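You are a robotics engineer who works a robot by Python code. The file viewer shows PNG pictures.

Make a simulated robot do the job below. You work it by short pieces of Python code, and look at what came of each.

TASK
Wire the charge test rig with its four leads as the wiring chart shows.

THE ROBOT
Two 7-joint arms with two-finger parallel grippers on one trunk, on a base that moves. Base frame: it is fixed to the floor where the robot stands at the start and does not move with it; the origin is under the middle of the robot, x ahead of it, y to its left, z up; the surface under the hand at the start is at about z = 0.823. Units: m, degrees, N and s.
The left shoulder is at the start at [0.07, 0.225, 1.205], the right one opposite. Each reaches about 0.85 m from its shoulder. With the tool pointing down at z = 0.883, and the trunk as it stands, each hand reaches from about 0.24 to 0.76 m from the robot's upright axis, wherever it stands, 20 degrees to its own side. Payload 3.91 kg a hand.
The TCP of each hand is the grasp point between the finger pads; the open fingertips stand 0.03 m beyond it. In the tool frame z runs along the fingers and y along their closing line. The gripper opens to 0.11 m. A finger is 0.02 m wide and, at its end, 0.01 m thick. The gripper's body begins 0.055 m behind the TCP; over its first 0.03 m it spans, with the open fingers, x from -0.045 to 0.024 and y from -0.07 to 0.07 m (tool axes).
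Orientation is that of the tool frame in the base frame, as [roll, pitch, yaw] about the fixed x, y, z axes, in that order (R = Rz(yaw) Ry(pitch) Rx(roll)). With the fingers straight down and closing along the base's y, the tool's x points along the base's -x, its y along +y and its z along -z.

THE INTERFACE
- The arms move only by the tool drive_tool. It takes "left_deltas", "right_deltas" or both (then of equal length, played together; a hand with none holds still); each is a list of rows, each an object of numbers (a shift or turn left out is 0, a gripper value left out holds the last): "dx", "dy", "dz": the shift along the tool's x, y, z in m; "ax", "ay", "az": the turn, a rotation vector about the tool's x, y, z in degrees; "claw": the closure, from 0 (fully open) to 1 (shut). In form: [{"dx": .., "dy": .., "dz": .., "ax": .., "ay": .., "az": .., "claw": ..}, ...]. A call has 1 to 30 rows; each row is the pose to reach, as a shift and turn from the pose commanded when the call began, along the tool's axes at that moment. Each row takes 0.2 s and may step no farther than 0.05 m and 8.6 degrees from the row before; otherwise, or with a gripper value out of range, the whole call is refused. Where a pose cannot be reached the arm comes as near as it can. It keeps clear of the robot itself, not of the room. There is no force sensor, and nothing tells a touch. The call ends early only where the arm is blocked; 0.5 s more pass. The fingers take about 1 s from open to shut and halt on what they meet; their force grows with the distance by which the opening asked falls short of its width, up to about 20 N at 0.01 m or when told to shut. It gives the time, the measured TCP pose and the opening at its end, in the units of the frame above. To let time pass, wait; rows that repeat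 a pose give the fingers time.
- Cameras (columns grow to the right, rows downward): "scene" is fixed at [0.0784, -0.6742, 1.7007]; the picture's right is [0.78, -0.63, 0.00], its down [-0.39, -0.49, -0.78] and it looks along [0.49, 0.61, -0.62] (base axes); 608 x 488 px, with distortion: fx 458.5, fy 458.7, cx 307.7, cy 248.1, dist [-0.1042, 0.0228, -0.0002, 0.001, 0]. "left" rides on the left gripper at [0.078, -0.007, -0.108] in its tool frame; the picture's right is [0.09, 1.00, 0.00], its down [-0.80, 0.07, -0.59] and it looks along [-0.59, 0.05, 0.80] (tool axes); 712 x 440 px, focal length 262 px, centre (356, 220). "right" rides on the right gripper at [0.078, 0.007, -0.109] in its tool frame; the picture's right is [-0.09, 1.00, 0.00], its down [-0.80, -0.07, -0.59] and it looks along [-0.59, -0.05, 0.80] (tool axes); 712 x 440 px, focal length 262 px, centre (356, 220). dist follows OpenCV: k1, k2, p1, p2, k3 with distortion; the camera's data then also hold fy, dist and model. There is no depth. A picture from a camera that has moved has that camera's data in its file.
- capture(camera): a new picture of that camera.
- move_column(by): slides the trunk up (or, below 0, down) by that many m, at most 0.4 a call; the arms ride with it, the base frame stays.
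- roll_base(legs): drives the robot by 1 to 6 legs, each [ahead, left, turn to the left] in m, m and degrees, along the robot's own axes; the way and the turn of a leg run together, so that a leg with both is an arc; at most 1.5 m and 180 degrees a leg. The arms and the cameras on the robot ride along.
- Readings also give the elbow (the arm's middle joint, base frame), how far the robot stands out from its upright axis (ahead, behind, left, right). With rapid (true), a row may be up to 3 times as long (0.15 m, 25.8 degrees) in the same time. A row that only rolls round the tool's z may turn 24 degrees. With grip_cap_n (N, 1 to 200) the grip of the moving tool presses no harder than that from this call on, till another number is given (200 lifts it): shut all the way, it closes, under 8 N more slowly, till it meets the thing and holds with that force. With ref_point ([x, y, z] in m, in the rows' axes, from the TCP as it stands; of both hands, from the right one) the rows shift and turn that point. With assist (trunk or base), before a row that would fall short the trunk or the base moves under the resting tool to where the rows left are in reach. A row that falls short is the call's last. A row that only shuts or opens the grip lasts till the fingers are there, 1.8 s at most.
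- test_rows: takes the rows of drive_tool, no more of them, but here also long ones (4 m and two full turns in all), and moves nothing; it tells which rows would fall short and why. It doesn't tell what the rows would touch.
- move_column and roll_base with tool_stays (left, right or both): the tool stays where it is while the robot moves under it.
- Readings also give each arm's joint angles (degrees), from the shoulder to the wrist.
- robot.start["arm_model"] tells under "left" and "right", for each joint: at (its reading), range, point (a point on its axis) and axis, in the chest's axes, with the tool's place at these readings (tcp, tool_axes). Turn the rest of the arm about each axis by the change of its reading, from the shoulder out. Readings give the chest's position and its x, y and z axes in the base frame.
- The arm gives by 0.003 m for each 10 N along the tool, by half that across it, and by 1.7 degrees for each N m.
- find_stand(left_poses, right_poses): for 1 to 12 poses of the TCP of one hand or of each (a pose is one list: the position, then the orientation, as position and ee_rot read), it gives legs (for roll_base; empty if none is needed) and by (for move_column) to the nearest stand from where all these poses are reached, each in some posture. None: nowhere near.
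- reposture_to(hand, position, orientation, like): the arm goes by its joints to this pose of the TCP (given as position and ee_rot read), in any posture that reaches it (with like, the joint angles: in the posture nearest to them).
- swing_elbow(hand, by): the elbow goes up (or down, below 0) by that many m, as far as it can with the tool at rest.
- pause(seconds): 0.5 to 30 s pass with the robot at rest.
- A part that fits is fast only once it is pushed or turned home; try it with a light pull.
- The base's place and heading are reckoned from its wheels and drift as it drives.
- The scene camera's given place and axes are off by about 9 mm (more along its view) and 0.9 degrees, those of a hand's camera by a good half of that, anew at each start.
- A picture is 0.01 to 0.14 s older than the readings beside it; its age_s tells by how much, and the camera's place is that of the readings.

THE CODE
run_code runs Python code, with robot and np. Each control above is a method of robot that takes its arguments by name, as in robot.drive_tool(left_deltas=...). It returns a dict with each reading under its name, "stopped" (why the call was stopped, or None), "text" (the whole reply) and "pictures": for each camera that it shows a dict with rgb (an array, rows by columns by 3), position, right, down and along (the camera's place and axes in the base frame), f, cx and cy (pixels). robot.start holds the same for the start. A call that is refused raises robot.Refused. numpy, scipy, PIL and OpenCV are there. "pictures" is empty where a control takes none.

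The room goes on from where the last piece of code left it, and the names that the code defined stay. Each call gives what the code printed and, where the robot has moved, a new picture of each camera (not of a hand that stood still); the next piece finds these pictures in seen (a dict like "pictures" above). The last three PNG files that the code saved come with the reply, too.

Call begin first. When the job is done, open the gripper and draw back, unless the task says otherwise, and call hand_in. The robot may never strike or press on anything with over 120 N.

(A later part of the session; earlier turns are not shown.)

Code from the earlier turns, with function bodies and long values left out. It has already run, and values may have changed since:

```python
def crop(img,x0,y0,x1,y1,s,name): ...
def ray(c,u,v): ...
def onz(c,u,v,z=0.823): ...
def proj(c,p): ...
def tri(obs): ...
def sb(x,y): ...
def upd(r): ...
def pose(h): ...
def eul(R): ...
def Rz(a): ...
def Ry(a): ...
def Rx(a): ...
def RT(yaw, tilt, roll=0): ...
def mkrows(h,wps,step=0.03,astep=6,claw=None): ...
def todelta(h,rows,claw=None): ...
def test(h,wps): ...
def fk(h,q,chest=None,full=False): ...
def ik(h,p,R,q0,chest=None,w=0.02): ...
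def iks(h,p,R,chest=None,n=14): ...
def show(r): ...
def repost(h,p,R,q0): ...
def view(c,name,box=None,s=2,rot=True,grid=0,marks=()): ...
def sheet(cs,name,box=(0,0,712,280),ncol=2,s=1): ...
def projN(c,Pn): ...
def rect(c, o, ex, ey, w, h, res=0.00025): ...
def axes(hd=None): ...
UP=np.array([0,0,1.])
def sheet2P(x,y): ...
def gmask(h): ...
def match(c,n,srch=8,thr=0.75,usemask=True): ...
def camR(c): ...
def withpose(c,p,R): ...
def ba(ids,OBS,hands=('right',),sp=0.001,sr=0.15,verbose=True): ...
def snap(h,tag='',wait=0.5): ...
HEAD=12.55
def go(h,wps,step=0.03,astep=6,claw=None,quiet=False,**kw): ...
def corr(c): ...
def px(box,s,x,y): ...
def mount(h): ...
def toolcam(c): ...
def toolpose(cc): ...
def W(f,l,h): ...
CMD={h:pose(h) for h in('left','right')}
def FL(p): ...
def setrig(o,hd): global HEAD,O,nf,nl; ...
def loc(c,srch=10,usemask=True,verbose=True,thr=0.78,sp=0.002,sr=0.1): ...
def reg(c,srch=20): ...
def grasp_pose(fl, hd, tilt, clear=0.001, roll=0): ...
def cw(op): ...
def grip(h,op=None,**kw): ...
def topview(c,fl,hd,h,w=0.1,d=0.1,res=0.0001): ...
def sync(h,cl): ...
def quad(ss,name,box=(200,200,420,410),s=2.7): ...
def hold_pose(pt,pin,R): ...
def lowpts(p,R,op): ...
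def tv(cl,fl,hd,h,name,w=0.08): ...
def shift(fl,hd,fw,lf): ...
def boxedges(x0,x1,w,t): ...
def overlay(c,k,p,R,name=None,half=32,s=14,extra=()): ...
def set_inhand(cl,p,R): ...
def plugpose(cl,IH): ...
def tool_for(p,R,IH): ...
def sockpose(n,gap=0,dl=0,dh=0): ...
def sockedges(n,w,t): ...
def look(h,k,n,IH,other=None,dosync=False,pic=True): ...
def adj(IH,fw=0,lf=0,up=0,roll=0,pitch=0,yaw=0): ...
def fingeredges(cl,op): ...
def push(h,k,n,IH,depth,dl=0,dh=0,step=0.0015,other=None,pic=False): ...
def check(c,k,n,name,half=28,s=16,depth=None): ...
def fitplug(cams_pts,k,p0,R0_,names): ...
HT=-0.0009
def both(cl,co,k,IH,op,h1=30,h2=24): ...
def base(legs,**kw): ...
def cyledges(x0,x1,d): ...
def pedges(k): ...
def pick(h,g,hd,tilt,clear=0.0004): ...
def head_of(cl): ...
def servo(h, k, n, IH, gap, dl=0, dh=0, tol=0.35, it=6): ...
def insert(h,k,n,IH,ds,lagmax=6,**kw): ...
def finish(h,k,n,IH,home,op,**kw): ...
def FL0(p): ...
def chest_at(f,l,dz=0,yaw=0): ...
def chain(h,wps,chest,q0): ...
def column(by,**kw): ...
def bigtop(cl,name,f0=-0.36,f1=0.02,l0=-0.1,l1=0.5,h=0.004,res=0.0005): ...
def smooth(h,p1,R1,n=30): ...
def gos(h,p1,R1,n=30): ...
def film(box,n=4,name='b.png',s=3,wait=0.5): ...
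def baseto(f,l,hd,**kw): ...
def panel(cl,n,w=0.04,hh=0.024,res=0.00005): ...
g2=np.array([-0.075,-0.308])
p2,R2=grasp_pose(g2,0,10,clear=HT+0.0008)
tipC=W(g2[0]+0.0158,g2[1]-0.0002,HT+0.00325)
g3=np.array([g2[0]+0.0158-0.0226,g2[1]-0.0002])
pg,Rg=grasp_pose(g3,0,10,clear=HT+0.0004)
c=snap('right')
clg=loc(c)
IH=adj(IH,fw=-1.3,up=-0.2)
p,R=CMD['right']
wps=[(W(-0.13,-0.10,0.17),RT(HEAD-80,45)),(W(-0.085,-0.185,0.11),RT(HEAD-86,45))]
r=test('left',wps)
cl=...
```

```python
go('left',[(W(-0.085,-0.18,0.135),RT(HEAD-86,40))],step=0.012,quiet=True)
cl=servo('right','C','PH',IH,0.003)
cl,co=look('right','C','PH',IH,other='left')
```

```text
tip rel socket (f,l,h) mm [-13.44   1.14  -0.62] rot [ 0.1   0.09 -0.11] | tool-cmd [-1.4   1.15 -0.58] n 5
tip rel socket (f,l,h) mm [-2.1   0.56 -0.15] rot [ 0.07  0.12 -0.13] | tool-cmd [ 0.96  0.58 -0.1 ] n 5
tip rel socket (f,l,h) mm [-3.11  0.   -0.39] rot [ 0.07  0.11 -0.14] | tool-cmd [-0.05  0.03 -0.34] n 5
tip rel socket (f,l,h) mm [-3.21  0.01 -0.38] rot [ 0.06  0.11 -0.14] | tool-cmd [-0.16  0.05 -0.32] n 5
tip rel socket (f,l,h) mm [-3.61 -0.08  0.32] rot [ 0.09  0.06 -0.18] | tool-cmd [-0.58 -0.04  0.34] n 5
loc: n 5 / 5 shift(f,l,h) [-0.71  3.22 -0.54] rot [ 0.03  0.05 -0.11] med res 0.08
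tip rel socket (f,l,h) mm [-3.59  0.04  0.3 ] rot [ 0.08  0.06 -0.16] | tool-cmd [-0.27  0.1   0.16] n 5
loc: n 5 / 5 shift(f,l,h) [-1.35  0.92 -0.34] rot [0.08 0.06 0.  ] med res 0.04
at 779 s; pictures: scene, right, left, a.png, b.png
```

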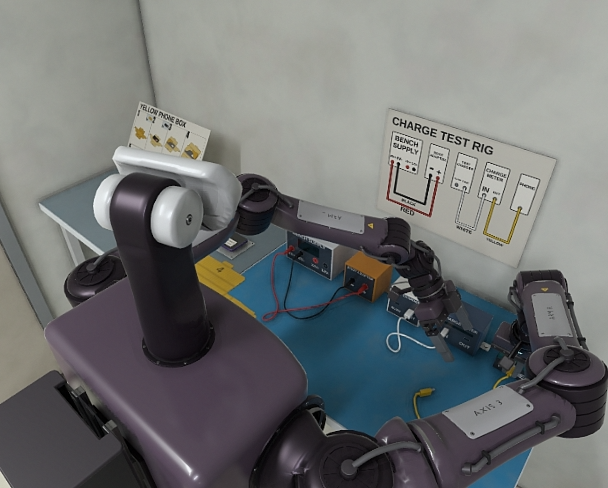

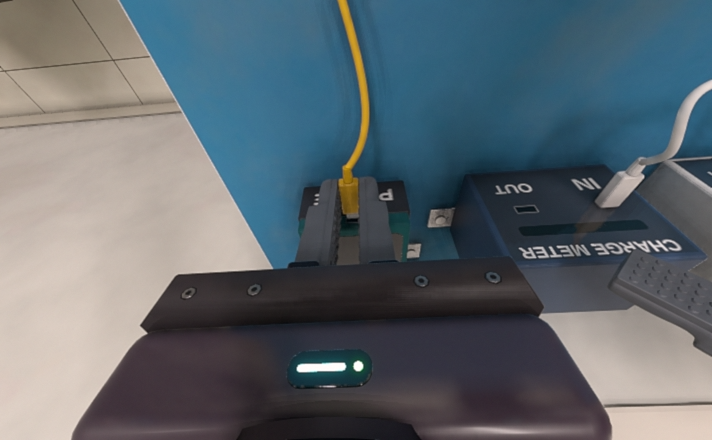

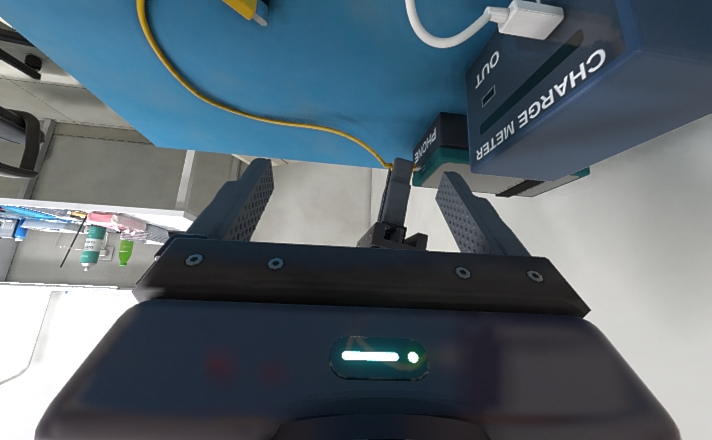

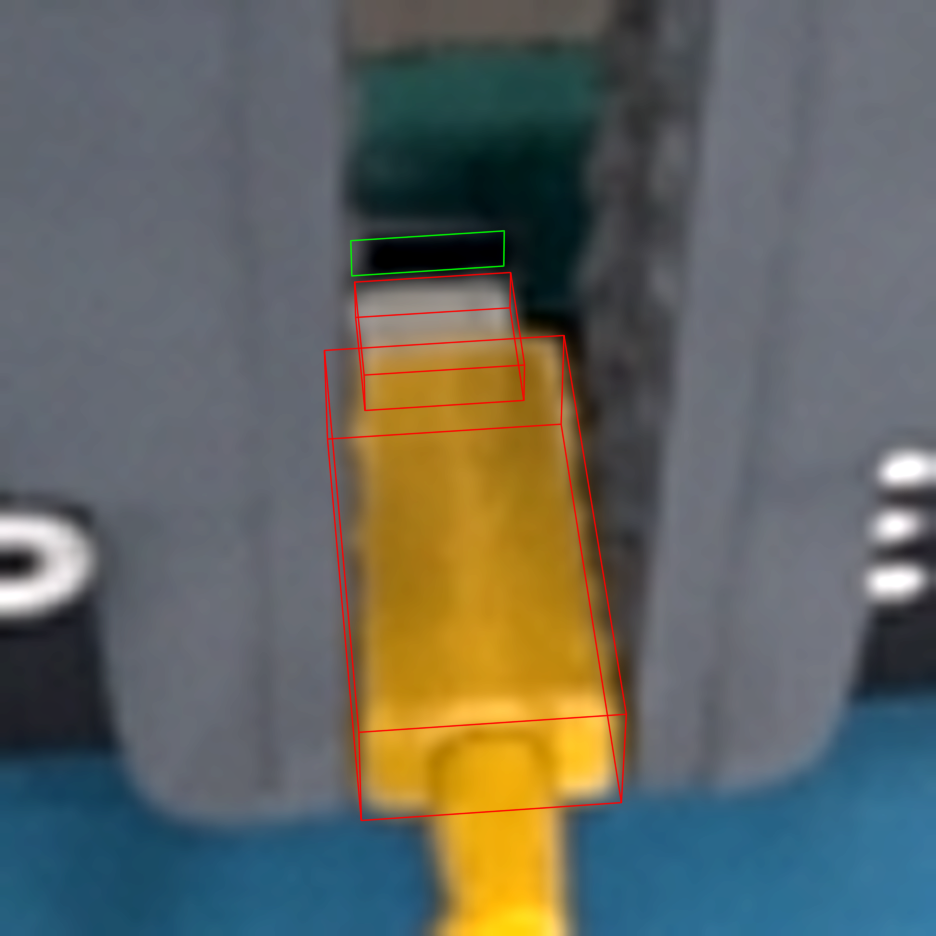

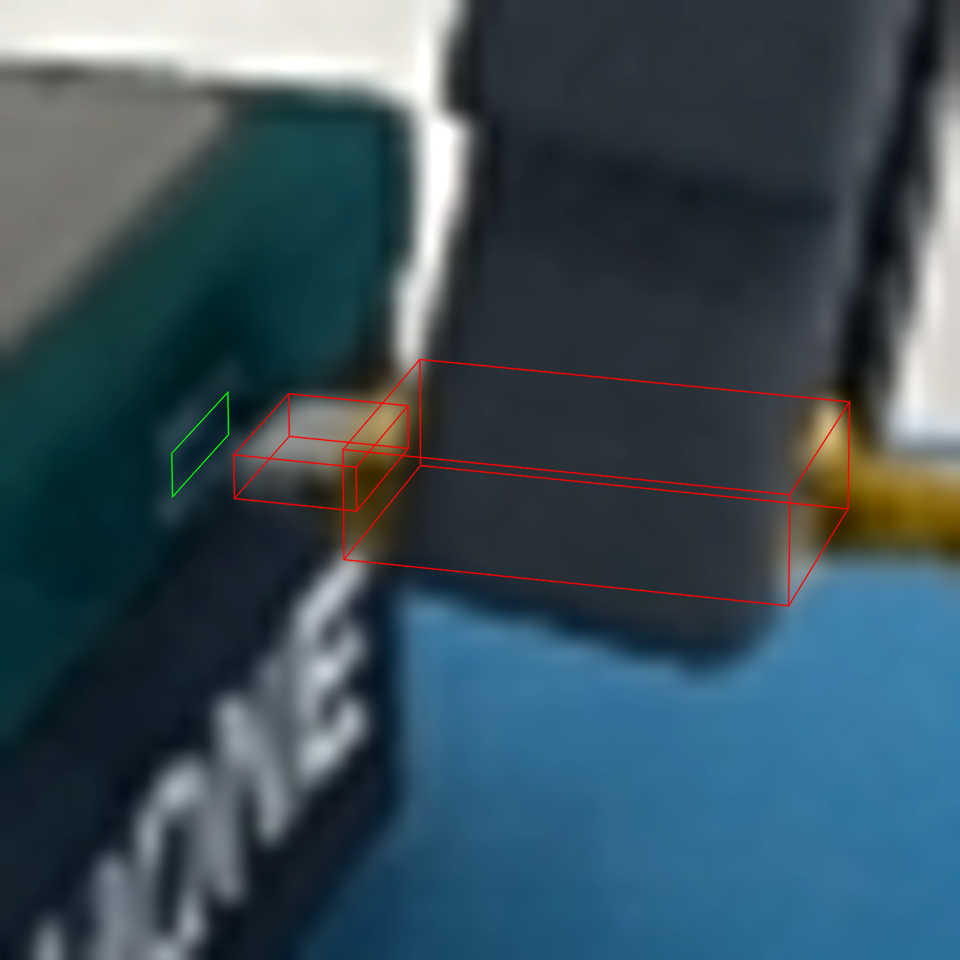

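```python
cl=insert('right','C','PH',IH,[0,2,4,6,8,10,12])
cl,co=look('right','C','PH',IH,other='left')
```

```text
cmd depth 0.0: tip rel socket (f,l,h) mm [-0.66 -0.14  0.16] rot [-0.24 -0.08 -0.1 ] | tool-cmd [-0.7   0.03  0.12] n 5
cmd depth 2.0: tip rel socket (f,l,h) mm [ 0.46 -0.19  0.1 ] rot [-0.24  0.02 -0.16] | tool-cmd [-1.53  0.    0.12] n 5
cmd depth 4.0: tip rel socket (f,l,h) mm [ 1.04 -0.23  0.17] rot [-0.24  0.2  -0.08] | tool-cmd [-2.87 -0.07  0.26] n 5
cmd depth 6.0: tip rel socket (f,l,h) mm [ 2.09 -0.43  0.11] rot [-0.28  0.32 -0.19] | tool-cmd [-3.76 -0.2   0.26] n 5
cmd depth 8.0: tip rel socket (f,l,h) mm [ 2.77 -0.46  0.18] rot [-0.27  0.56 -0.17] | tool-cmd [-4.96 -0.24  0.45] n 5
cmd depth 10.0: tip rel socket (f,l,h) mm [ 6.16 -0.53  0.21] rot [-0.28  0.46 -0.15] | tool-cmd [-3.61 -0.32  0.43] n 5
cmd depth 12.0: tip rel socket (f,l,h) mm [ 6.36 -0.53  0.17] rot [-0.34  0.67 -0.21] | tool-cmd [-5.31 -0.26  0.49] n 5
loc: n 5 / 5 shift(f,l,h) [-3.02  2.83  0.29] rot [ 0.11 -0.   -0.23] med res 0.05
tip rel socket (f,l,h) mm [ 6.35 -0.53  0.19] rot [-0.36  0.68 -0.21] | tool-cmd [-5.32 -0.26  0.51] n 5
loc: n 5 / 5 shift(f,l,h) [-2.06  0.67 -0.25] rot [ 0.1   0.09 -0.08] med res 0.04
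at 788 s; pictures: scene, right, a.png, b.png
```

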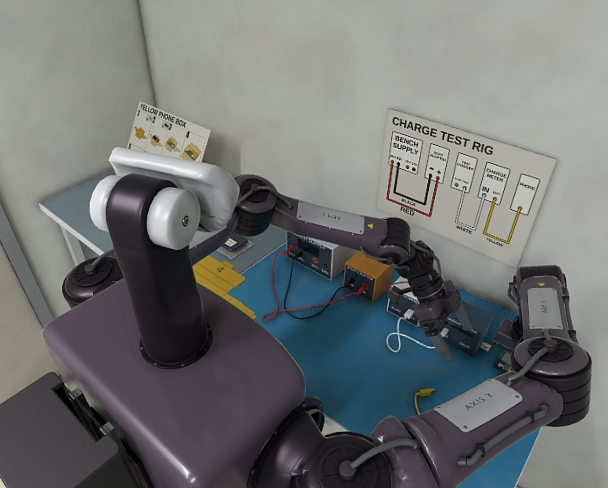

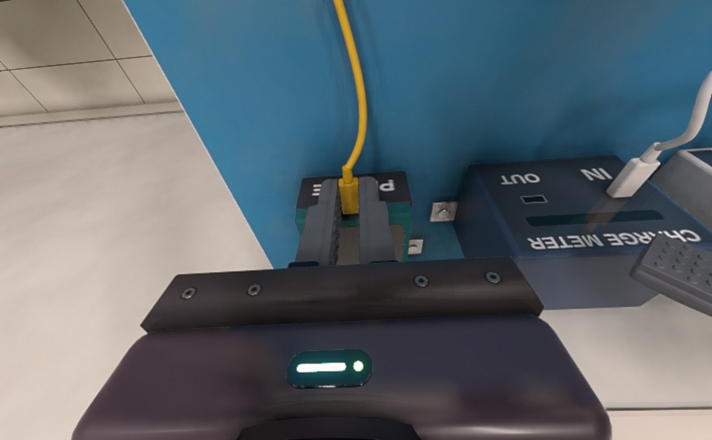

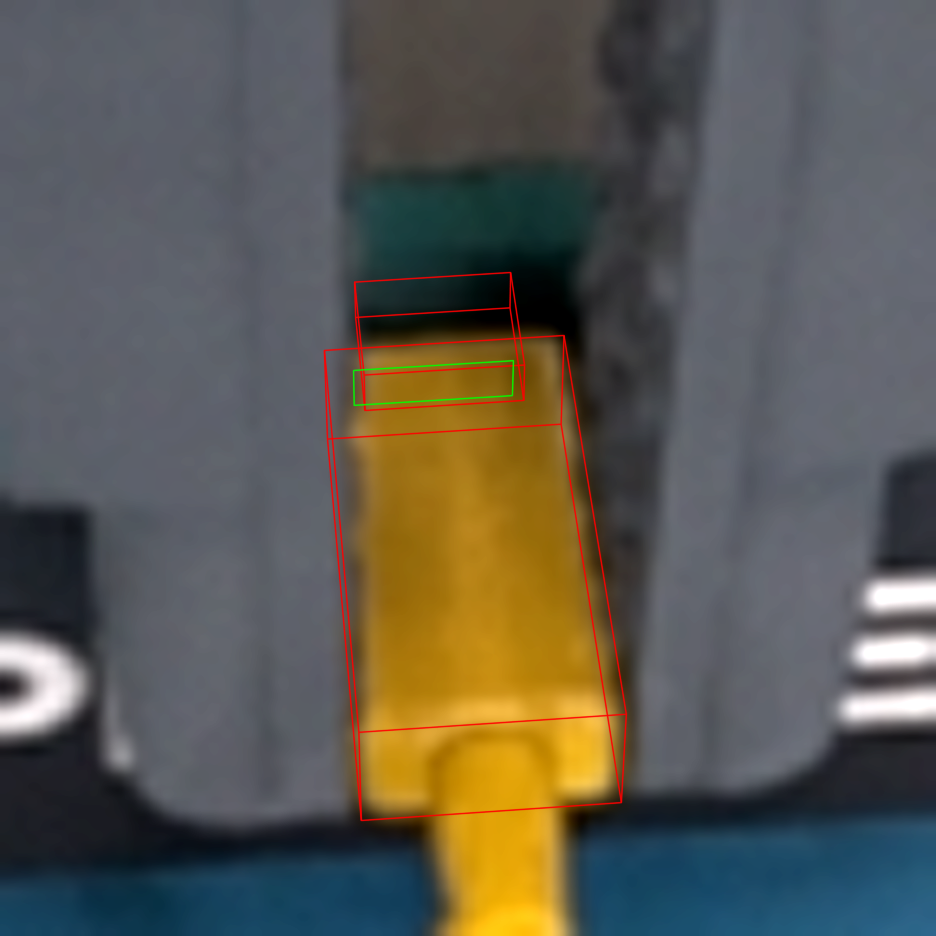

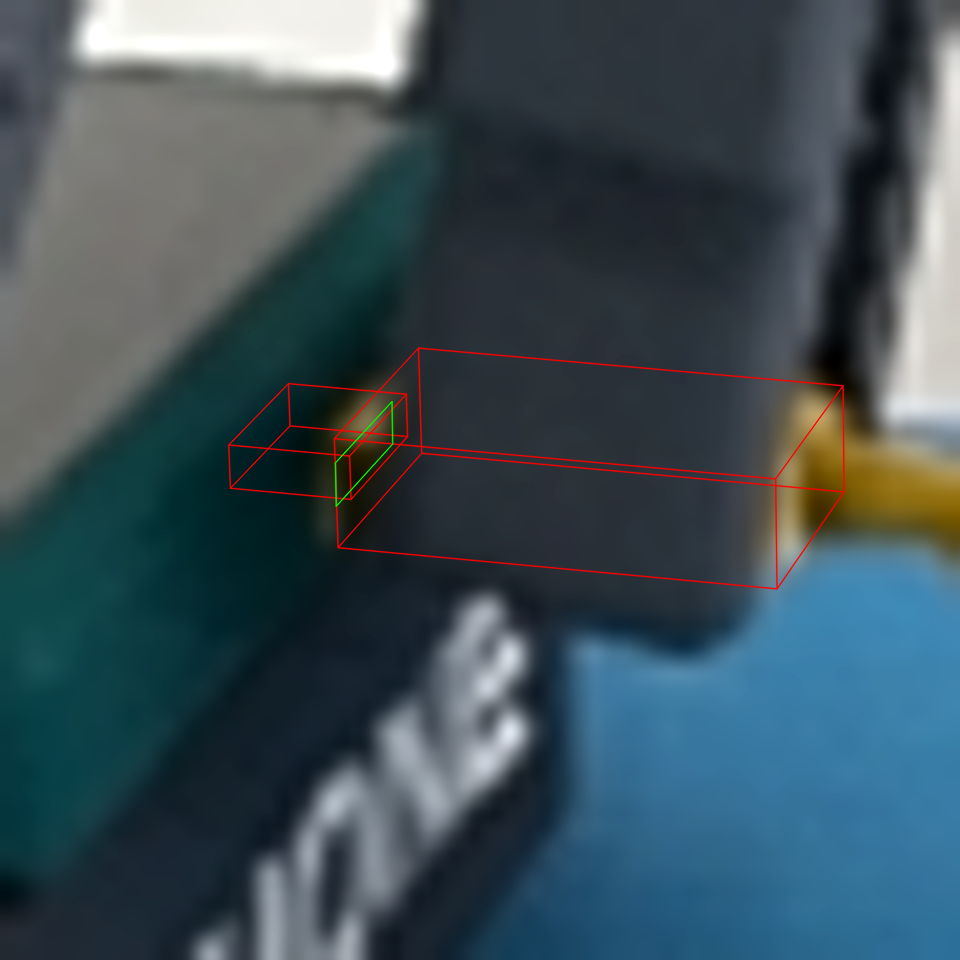

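```python
IH_PH=IH
finish('right','C','PH',IH,6.2,0.03,dl=-0.0003)
c=snap('right'); check(c,'C','PH','a.png'); c2=snap('left',wait=0); check(c2,'C','PH','b.png',half=24,s=20)
```

```text
cmd depth 13.7: tip rel socket (f,l,h) mm [ 6.31 -0.54  0.17] rot [-0.35  0.87 -0.23] | tool-cmd [-6.96  0.03  0.57] n 5
cmd depth 6.5: tip rel socket (f,l,h) mm [ 6.44 -0.47  0.14] rot [-0.2  -0.18 -0.15] | tool-cmd [-0.15  0.    0.05] n 5
cmd depth 4.7: tip rel socket (f,l,h) mm [ 6.35 -0.5   0.21] rot [-0.2  -0.46 -0.2 ] | tool-cmd [ 1.42 -0.01 -0.01] n 5
cmd depth 11.7: tip rel socket (f,l,h) mm [ 6.29 -0.56  0.16] rot [-0.17  0.66 -0.11] | tool-cmd [-5.09 -0.13  0.47] n 5
cmd depth 6.7: tip rel socket (f,l,h) mm [ 6.4  -0.48  0.18] rot [-0.23  0.07 -0.11] | tool-cmd [-0.26 -0.02  0.22] n 5
right opening 0.0305 None
right at [ 0.842  -0.4608  0.9669] [-179.7   10.4 -166.1] err mm [1.  0.6 1.8] 0.23 open 0.0305 q [101.1, 33.1, -110.1, 59.9, -73.0, 9.8, 117.8]
loc: n 4 / 4 shift(f,l,h) [-1.25  2.28 -0.58] rot [ 0.02  0.01 -0.21] med res 0.05
loc: n 5 / 5 shift(f,l,h) [-1.97  0.66  0.3 ] rot [0.11 0.04 0.01] med res 0.03
at 799 s; pictures: scene, right, a.png, b.png
```

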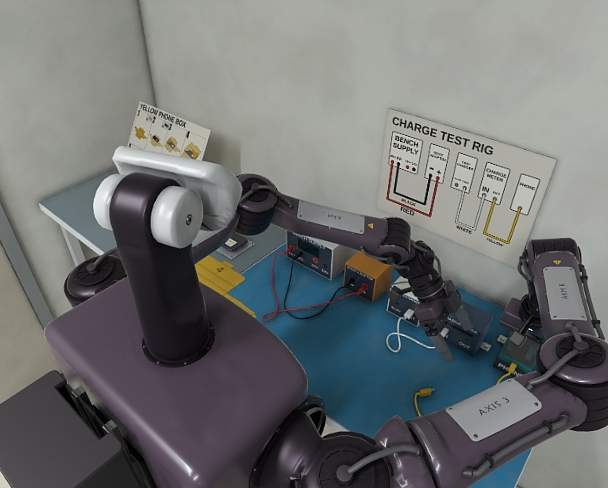

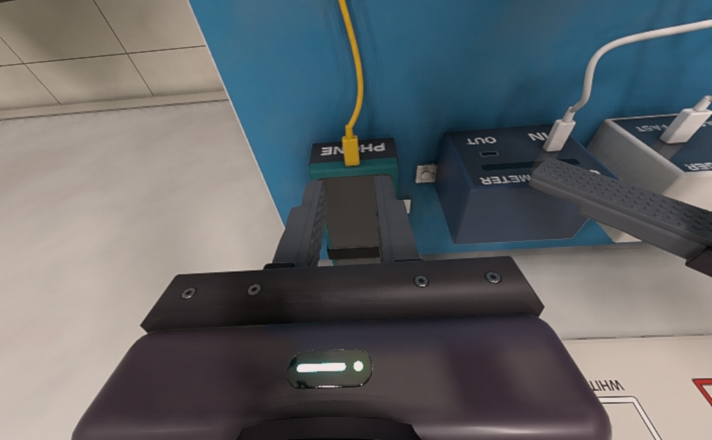

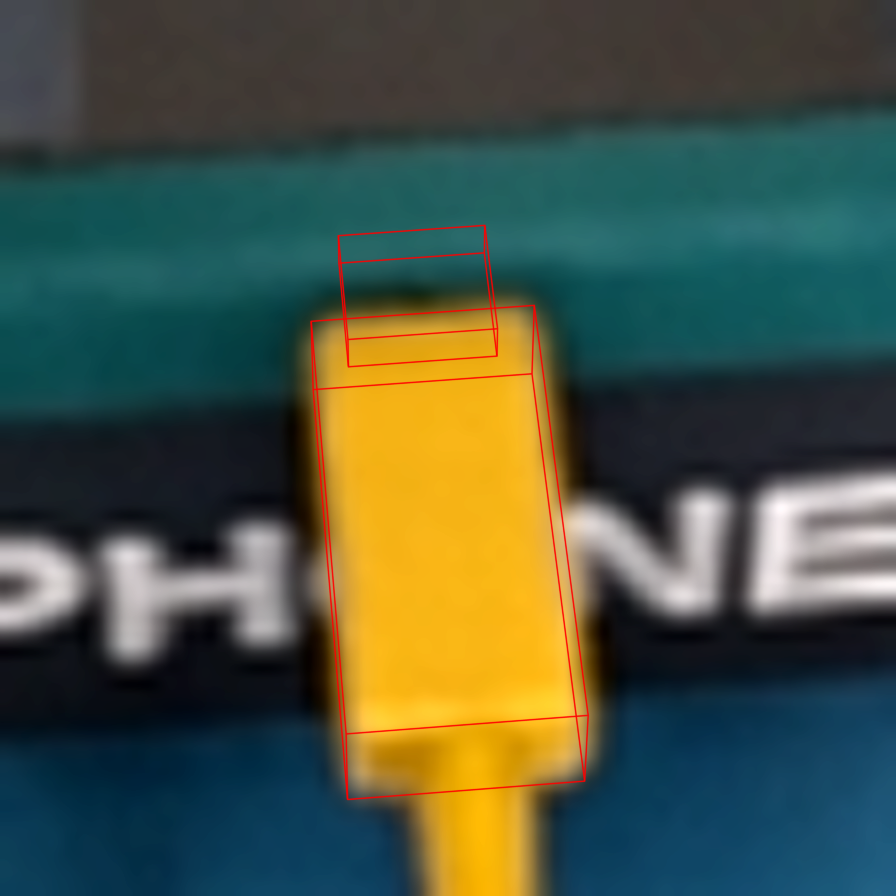

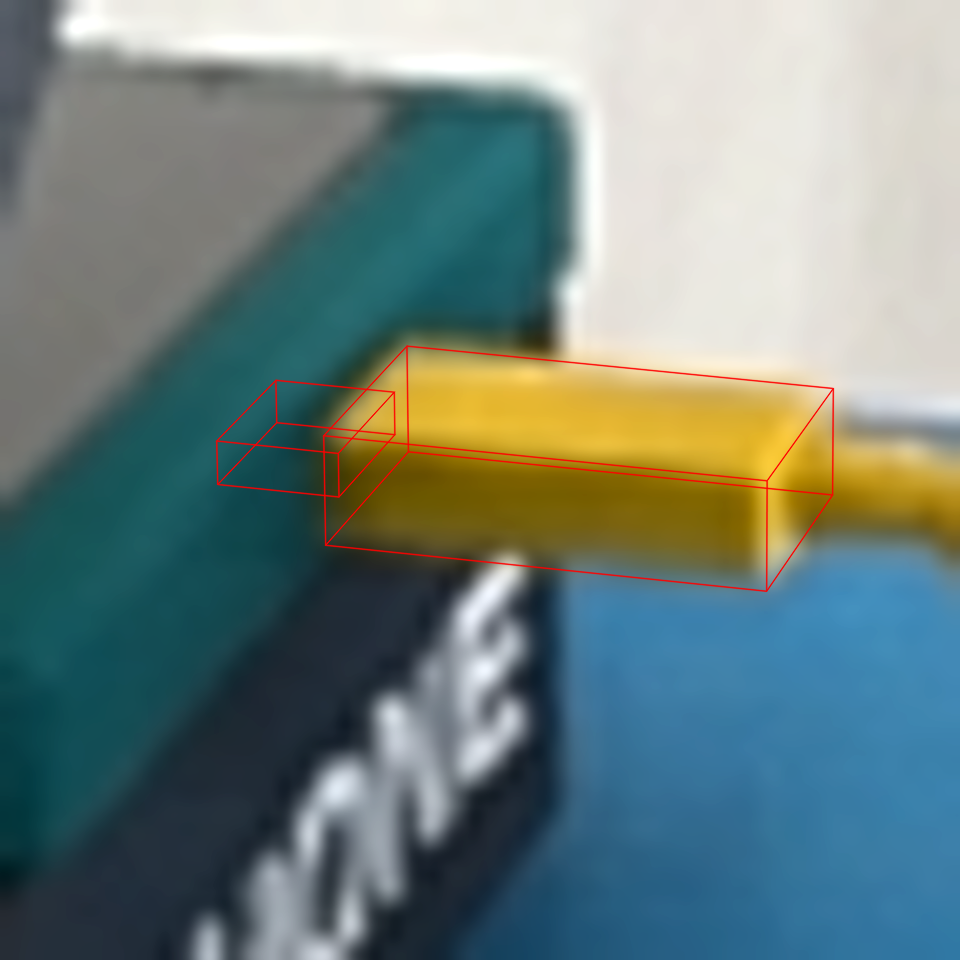

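```python
go('left',[(W(-0.12,-0.10,0.17),RT(HEAD-80,42)),(W(-0.19,0.01,0.17),RT(HEAD-70,40))],step=0.015,quiet=True)
go('right',[(W(-0.12,-0.27,0.15),RT(HEAD,15)),(W(-0.22,-0.22,0.13),RT(HEAD,22))],step=0.015)
c=snap('right'); cl=loc(c); sync('right',cl); view(c,'a.png'); bigtop(cl,'b.png',l0=-0.42,l1=-0.05,res=0.0004,h=0.007)
c2=snap('left',wait=0); view(c2,'c.png',box=(170,40,400,200),s=6)
```

```text
right at [ 0.6356 -0.4191  0.9534] [-179.8   22.1 -166.3] err mm [ 0.6 -1.5 -0.1] 0.25 open 0.0305 q [103.9, 54.9, -107.7, 123.9, -71.9, -17.7, 156.8]
loc: n 4 / 4 shift(f,l,h) [0.59 2.62 0.66] rot [-0.07 -0.04 -0.08] med res 0.06
sync: cam-tool minus cmd (f,l,h) [0.91 0.34 0.01] rot [-0.25 -0.14  0.04] | minus reading [0.2 2.1 0.2]
at 807 s; pictures: scene, right, left, a.png, b.png, c.png
```

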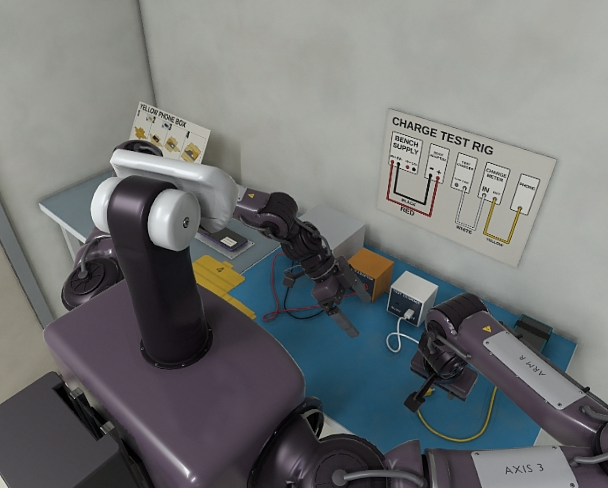

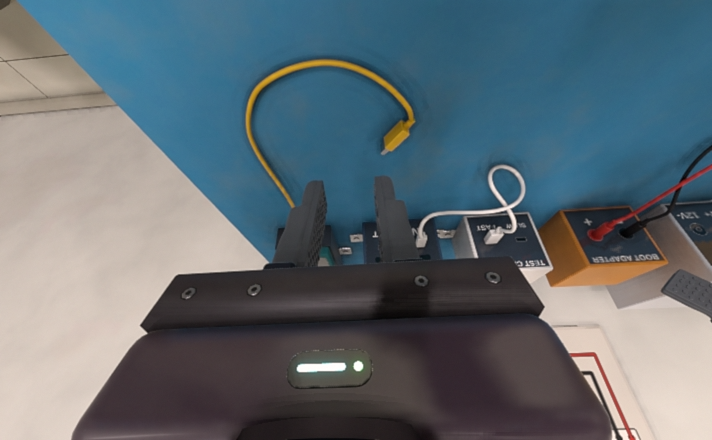

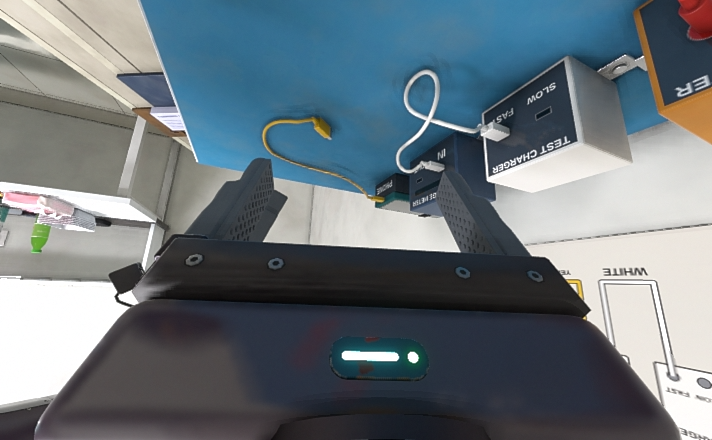

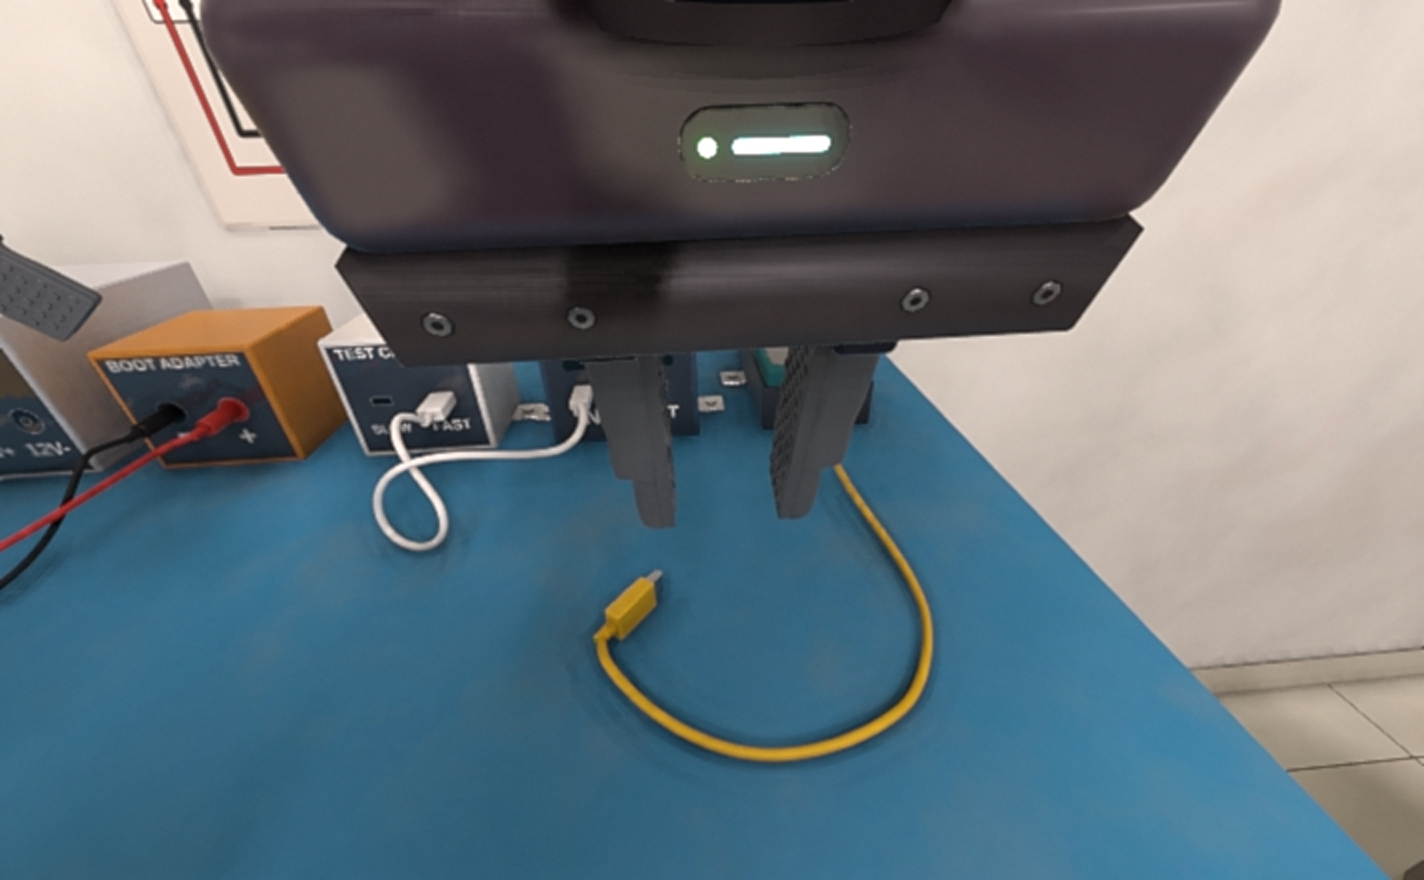

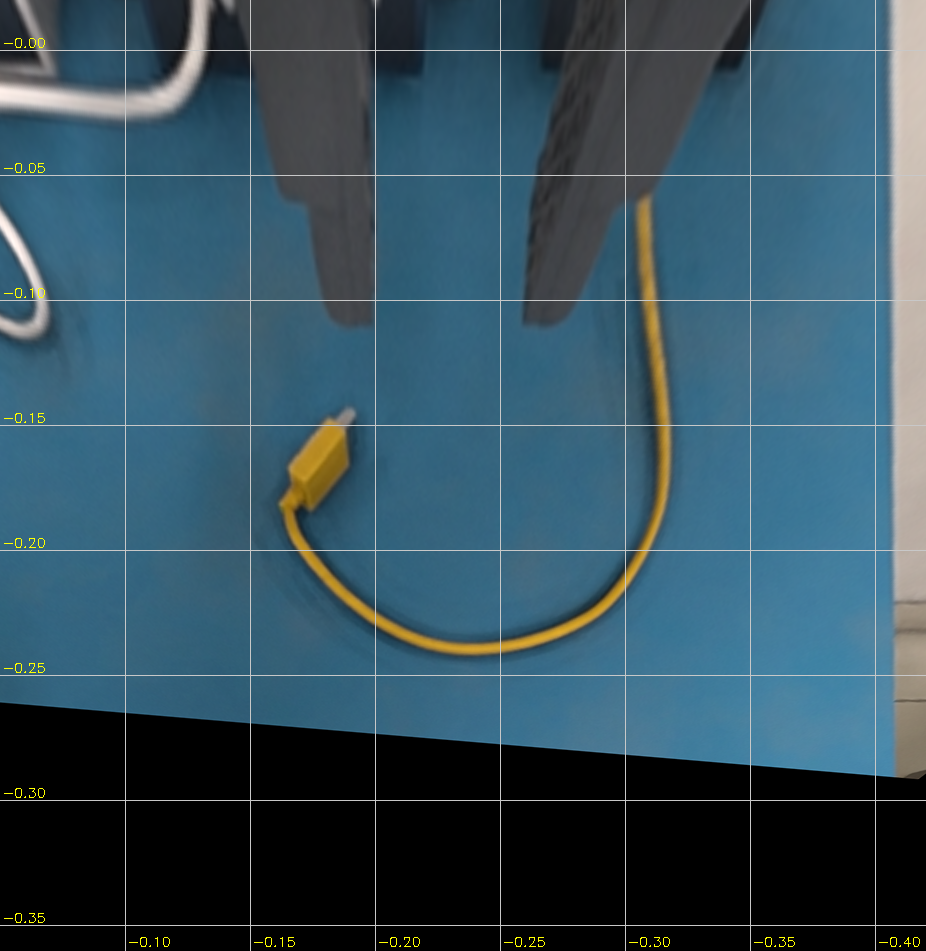

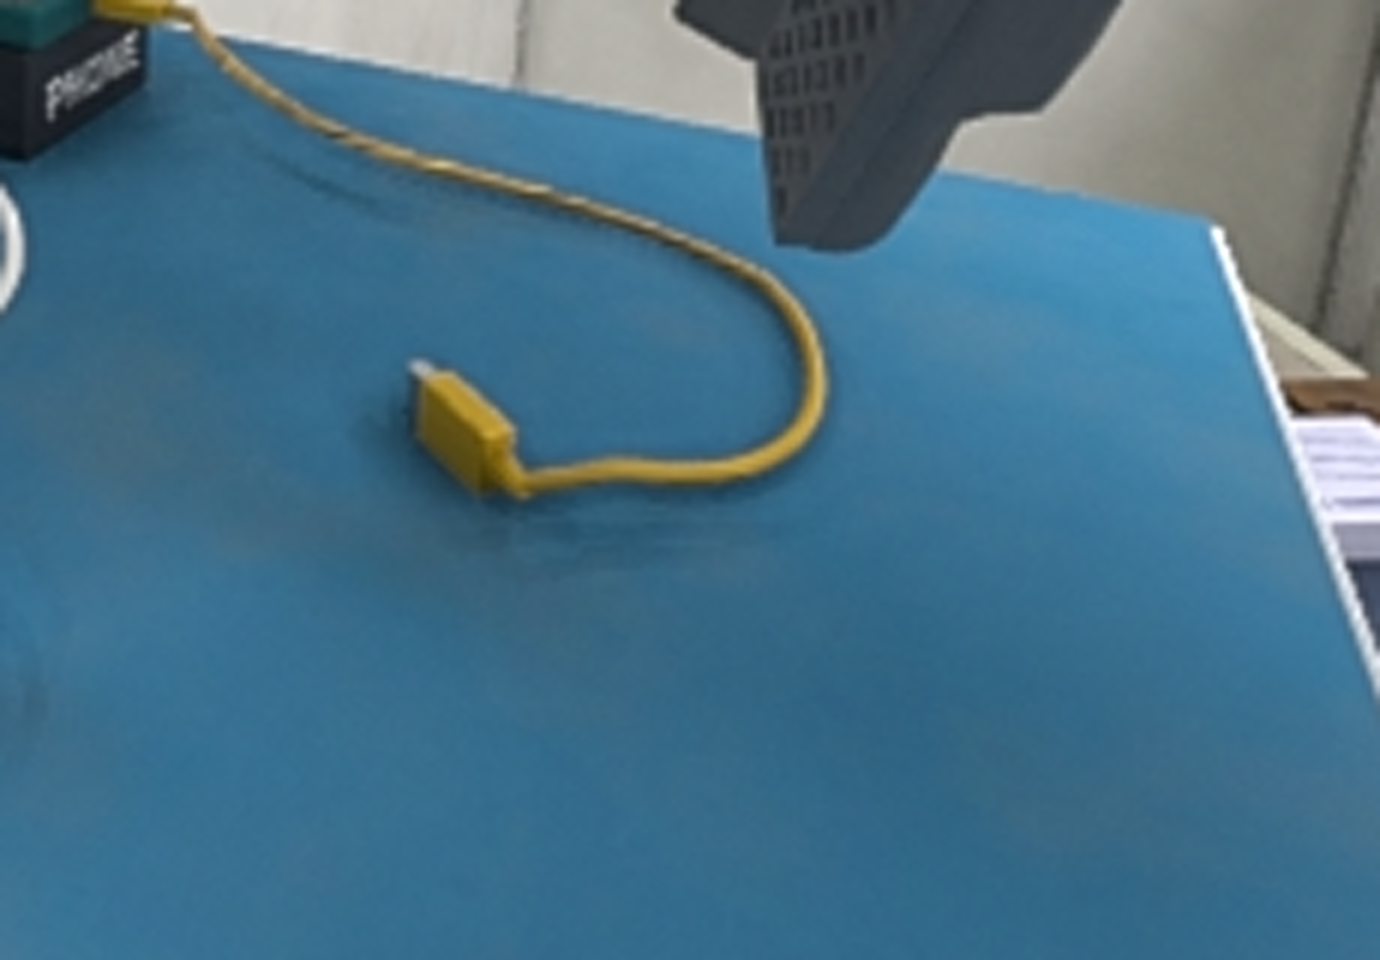

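```python
gA=np.array([-0.167,-0.1775])
print(robot.start['arm_model']['right']['joints'][6]['range'] if 'joints' in robot.start['arm_model']['right'] else robot.start['arm_model']['right'])
for hd in(-10,-20,-30,-35):
    pg,Rg=grasp_pose(gA,hd,10,clear=0.03); print(hd,end=' '); r=test('right',[(pg,Rg),(pg-UP*0.03,Rg)])
pg,Rg=grasp_pose(gA,-10,10,clear=0.035)
go('right',[(pg,Rg)],step=0.012)
c=snap('right'); cl=loc(c); view(c,'a.png'); tv(cl,gA,-35,HT+0.016,'b.png')
```

```text
{'at': [143.4, 21.75, -117.93, 121.14, -59.07, 38.9, -172.09], 'range': [[-66.0, 170.0], [-23.0, 147.0], [-147.0, 147.0], [2.0, 144.0], [-84.0, 84.0], [-115.0, 115.0], [-172.0, 172.0]], 'point': [[0.0662, -0.1563, 0.0002], [0.0662, -0.2263, 0.0002], [0.1158, -0.2597, 0.0674], [0.2431, -0.3213, 0.224], [0.3165, -0.0642, 0.1232], [0.3635, -0.0577, 0.0651], [0.3638, -0.0576, 0.0101]], 'axis': [[0.0, -1.0, -0.0011], [0.8047, 0.0006, -0.5937], [0.5515, -0.3714, 0.747], [-0.6079, 0.4344, 0.6647], [0.7674, 0.1065, 0.6322], [-0.1376, 0.9905, 0.0002], [0.0055, 0.001, -1.0]], 'slides': [False, False, False, False, False, False, False], 'tcp': [0.3645, -0.0575, -0.1249], 'tool_axes': [[-1.0, 0.0, -0.0055], [0.0, 1.0, 0.001], [0.0055, 0.001, -1.0]]}
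-10 every row is in reach
-20 every row is in reach
-30 right hand would fall short: row 1, 2 (row 1: joint 5, 7 at its end (1 is at the shoulder); short by 0.024 m and 8.0 degrees; another posture of the arm reaches the last pose; with assist the robot looks for a place from which the rows are in reach)
-35 right hand would fall short: row 1, 2 (row 1: joint 5, 7 at its end (1 is at the shoulder); short by 0.041 m and 17.0 degrees; another posture of the arm reaches the last pose; with assist the robot looks for a place from which the rows are in reach)
right at [ 0.672  -0.3647  0.8899] [-179.8   10.  -176.2] err mm [ 0.6 -0.5  0.1] 0.34 open 0.0305 q [96.0, 35.6, -108.9, 98.8, -71.1, -7.4, 162.4]
loc: n 3 / 3 shift(f,l,h) [-1.17  1.27 -0.97] rot [ 0.02 -0.01 -0.02] med res 0.06
at 810 s; pictures: scene, right, a.png, b.png
```

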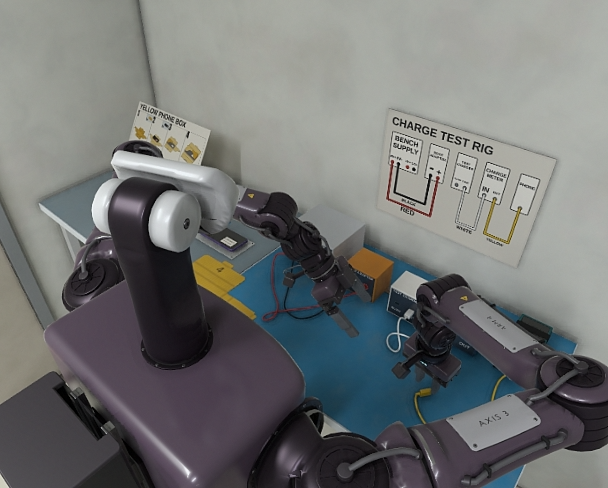

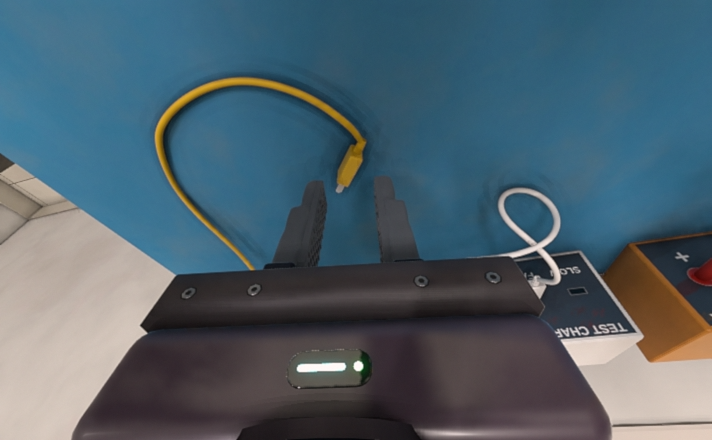

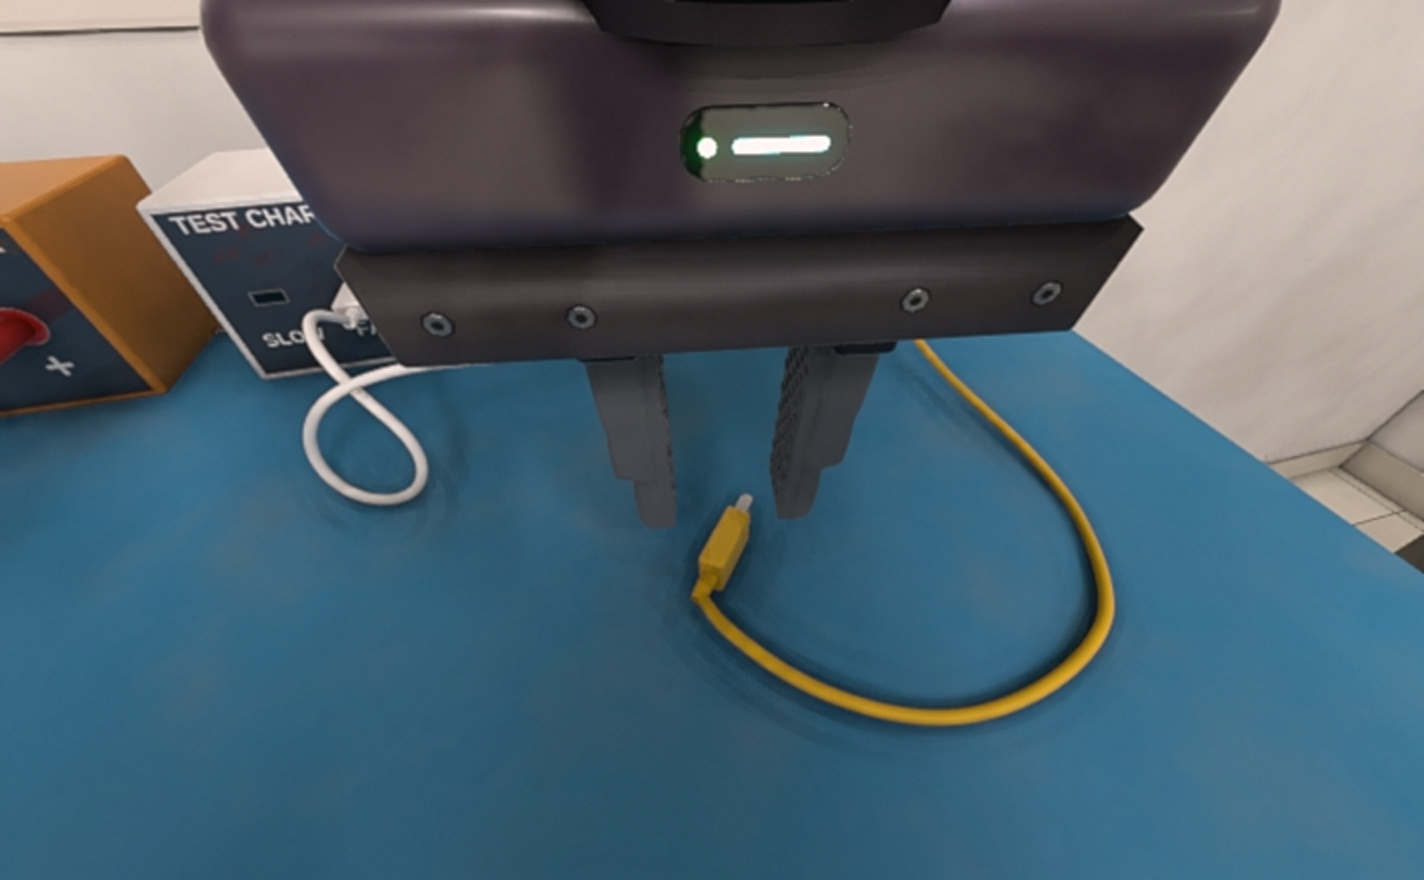

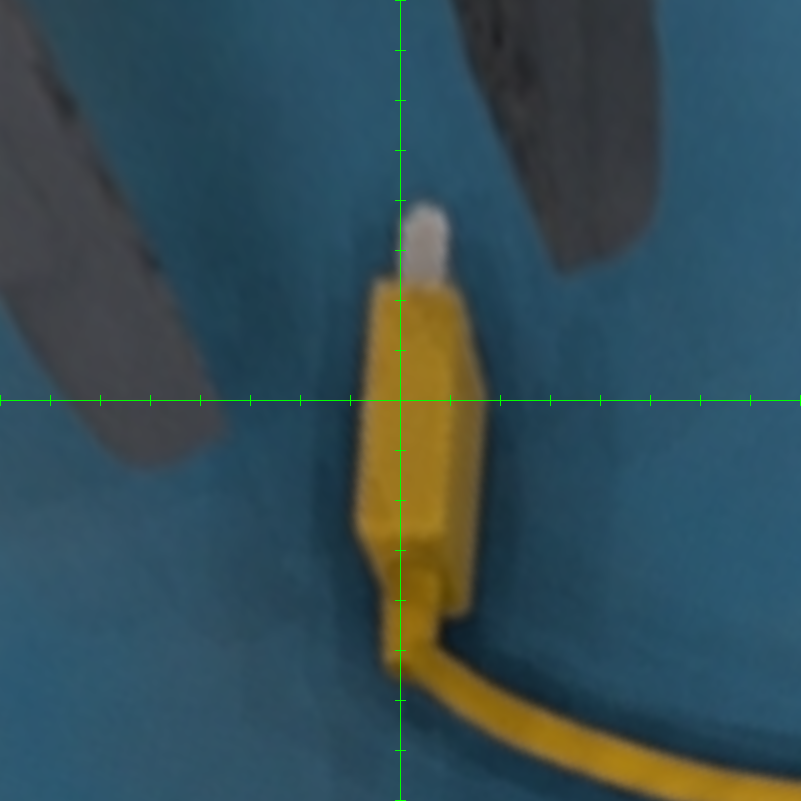

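```python
sync('right',cl)
g=shift(gA,-35,-0.0007,-0.0007)
pg,Rg=grasp_pose(g,-19,10,clear=HT+0.002)
go('right',[(pg+UP*0.025,Rg),(pg,Rg)],step=0.006); grip('right')
c=snap('right'); view(c,'a.png',box=(250,100,450,260),s=5)
g2=np.array([-0.11,-0.205])
p2,R2=grasp_pose(g2,5,10,clear=HT+0.002)
go('right',[(pg+UP*0.008,Rg),(p2+UP*0.008,R2),(p2,R2)],step=0.006,astep=3)
c=snap('right'); view(c,'b.png')
grip('right',0.045)
c=snap('right'); cl=loc(c); view(c,'c.png')
```

```text
sync: cam-tool minus cmd (f,l,h) [-0.27 -0.36 -1.06] rot [-0.26 -0.02  0.07] | minus reading [-0.5  0.3 -1.2]
right at [ 0.6722 -0.3662  0.8561] [179.9  10.1 174.8] err mm [ 1.7 -2.4  0.2] 0.35 open 0.0305 q [91.3, 33.9, -109.7, 95.7, -69.0, -11.0, 169.9]
right opening 0.0082 None
right at [ 0.7342 -0.3802  0.8573] [ 179.9   10.1 -161.7] err mm [ 0.7 -1.2  1.4] 0.22 open 0.0082 q [93.4, 34.1, -113.5, 84.2, -61.4, -2.3, 135.7]
right opening 0.0451 None
loc: only 2 features
at 821 s; pictures: scene, right, a.png, b.png, c.png
```

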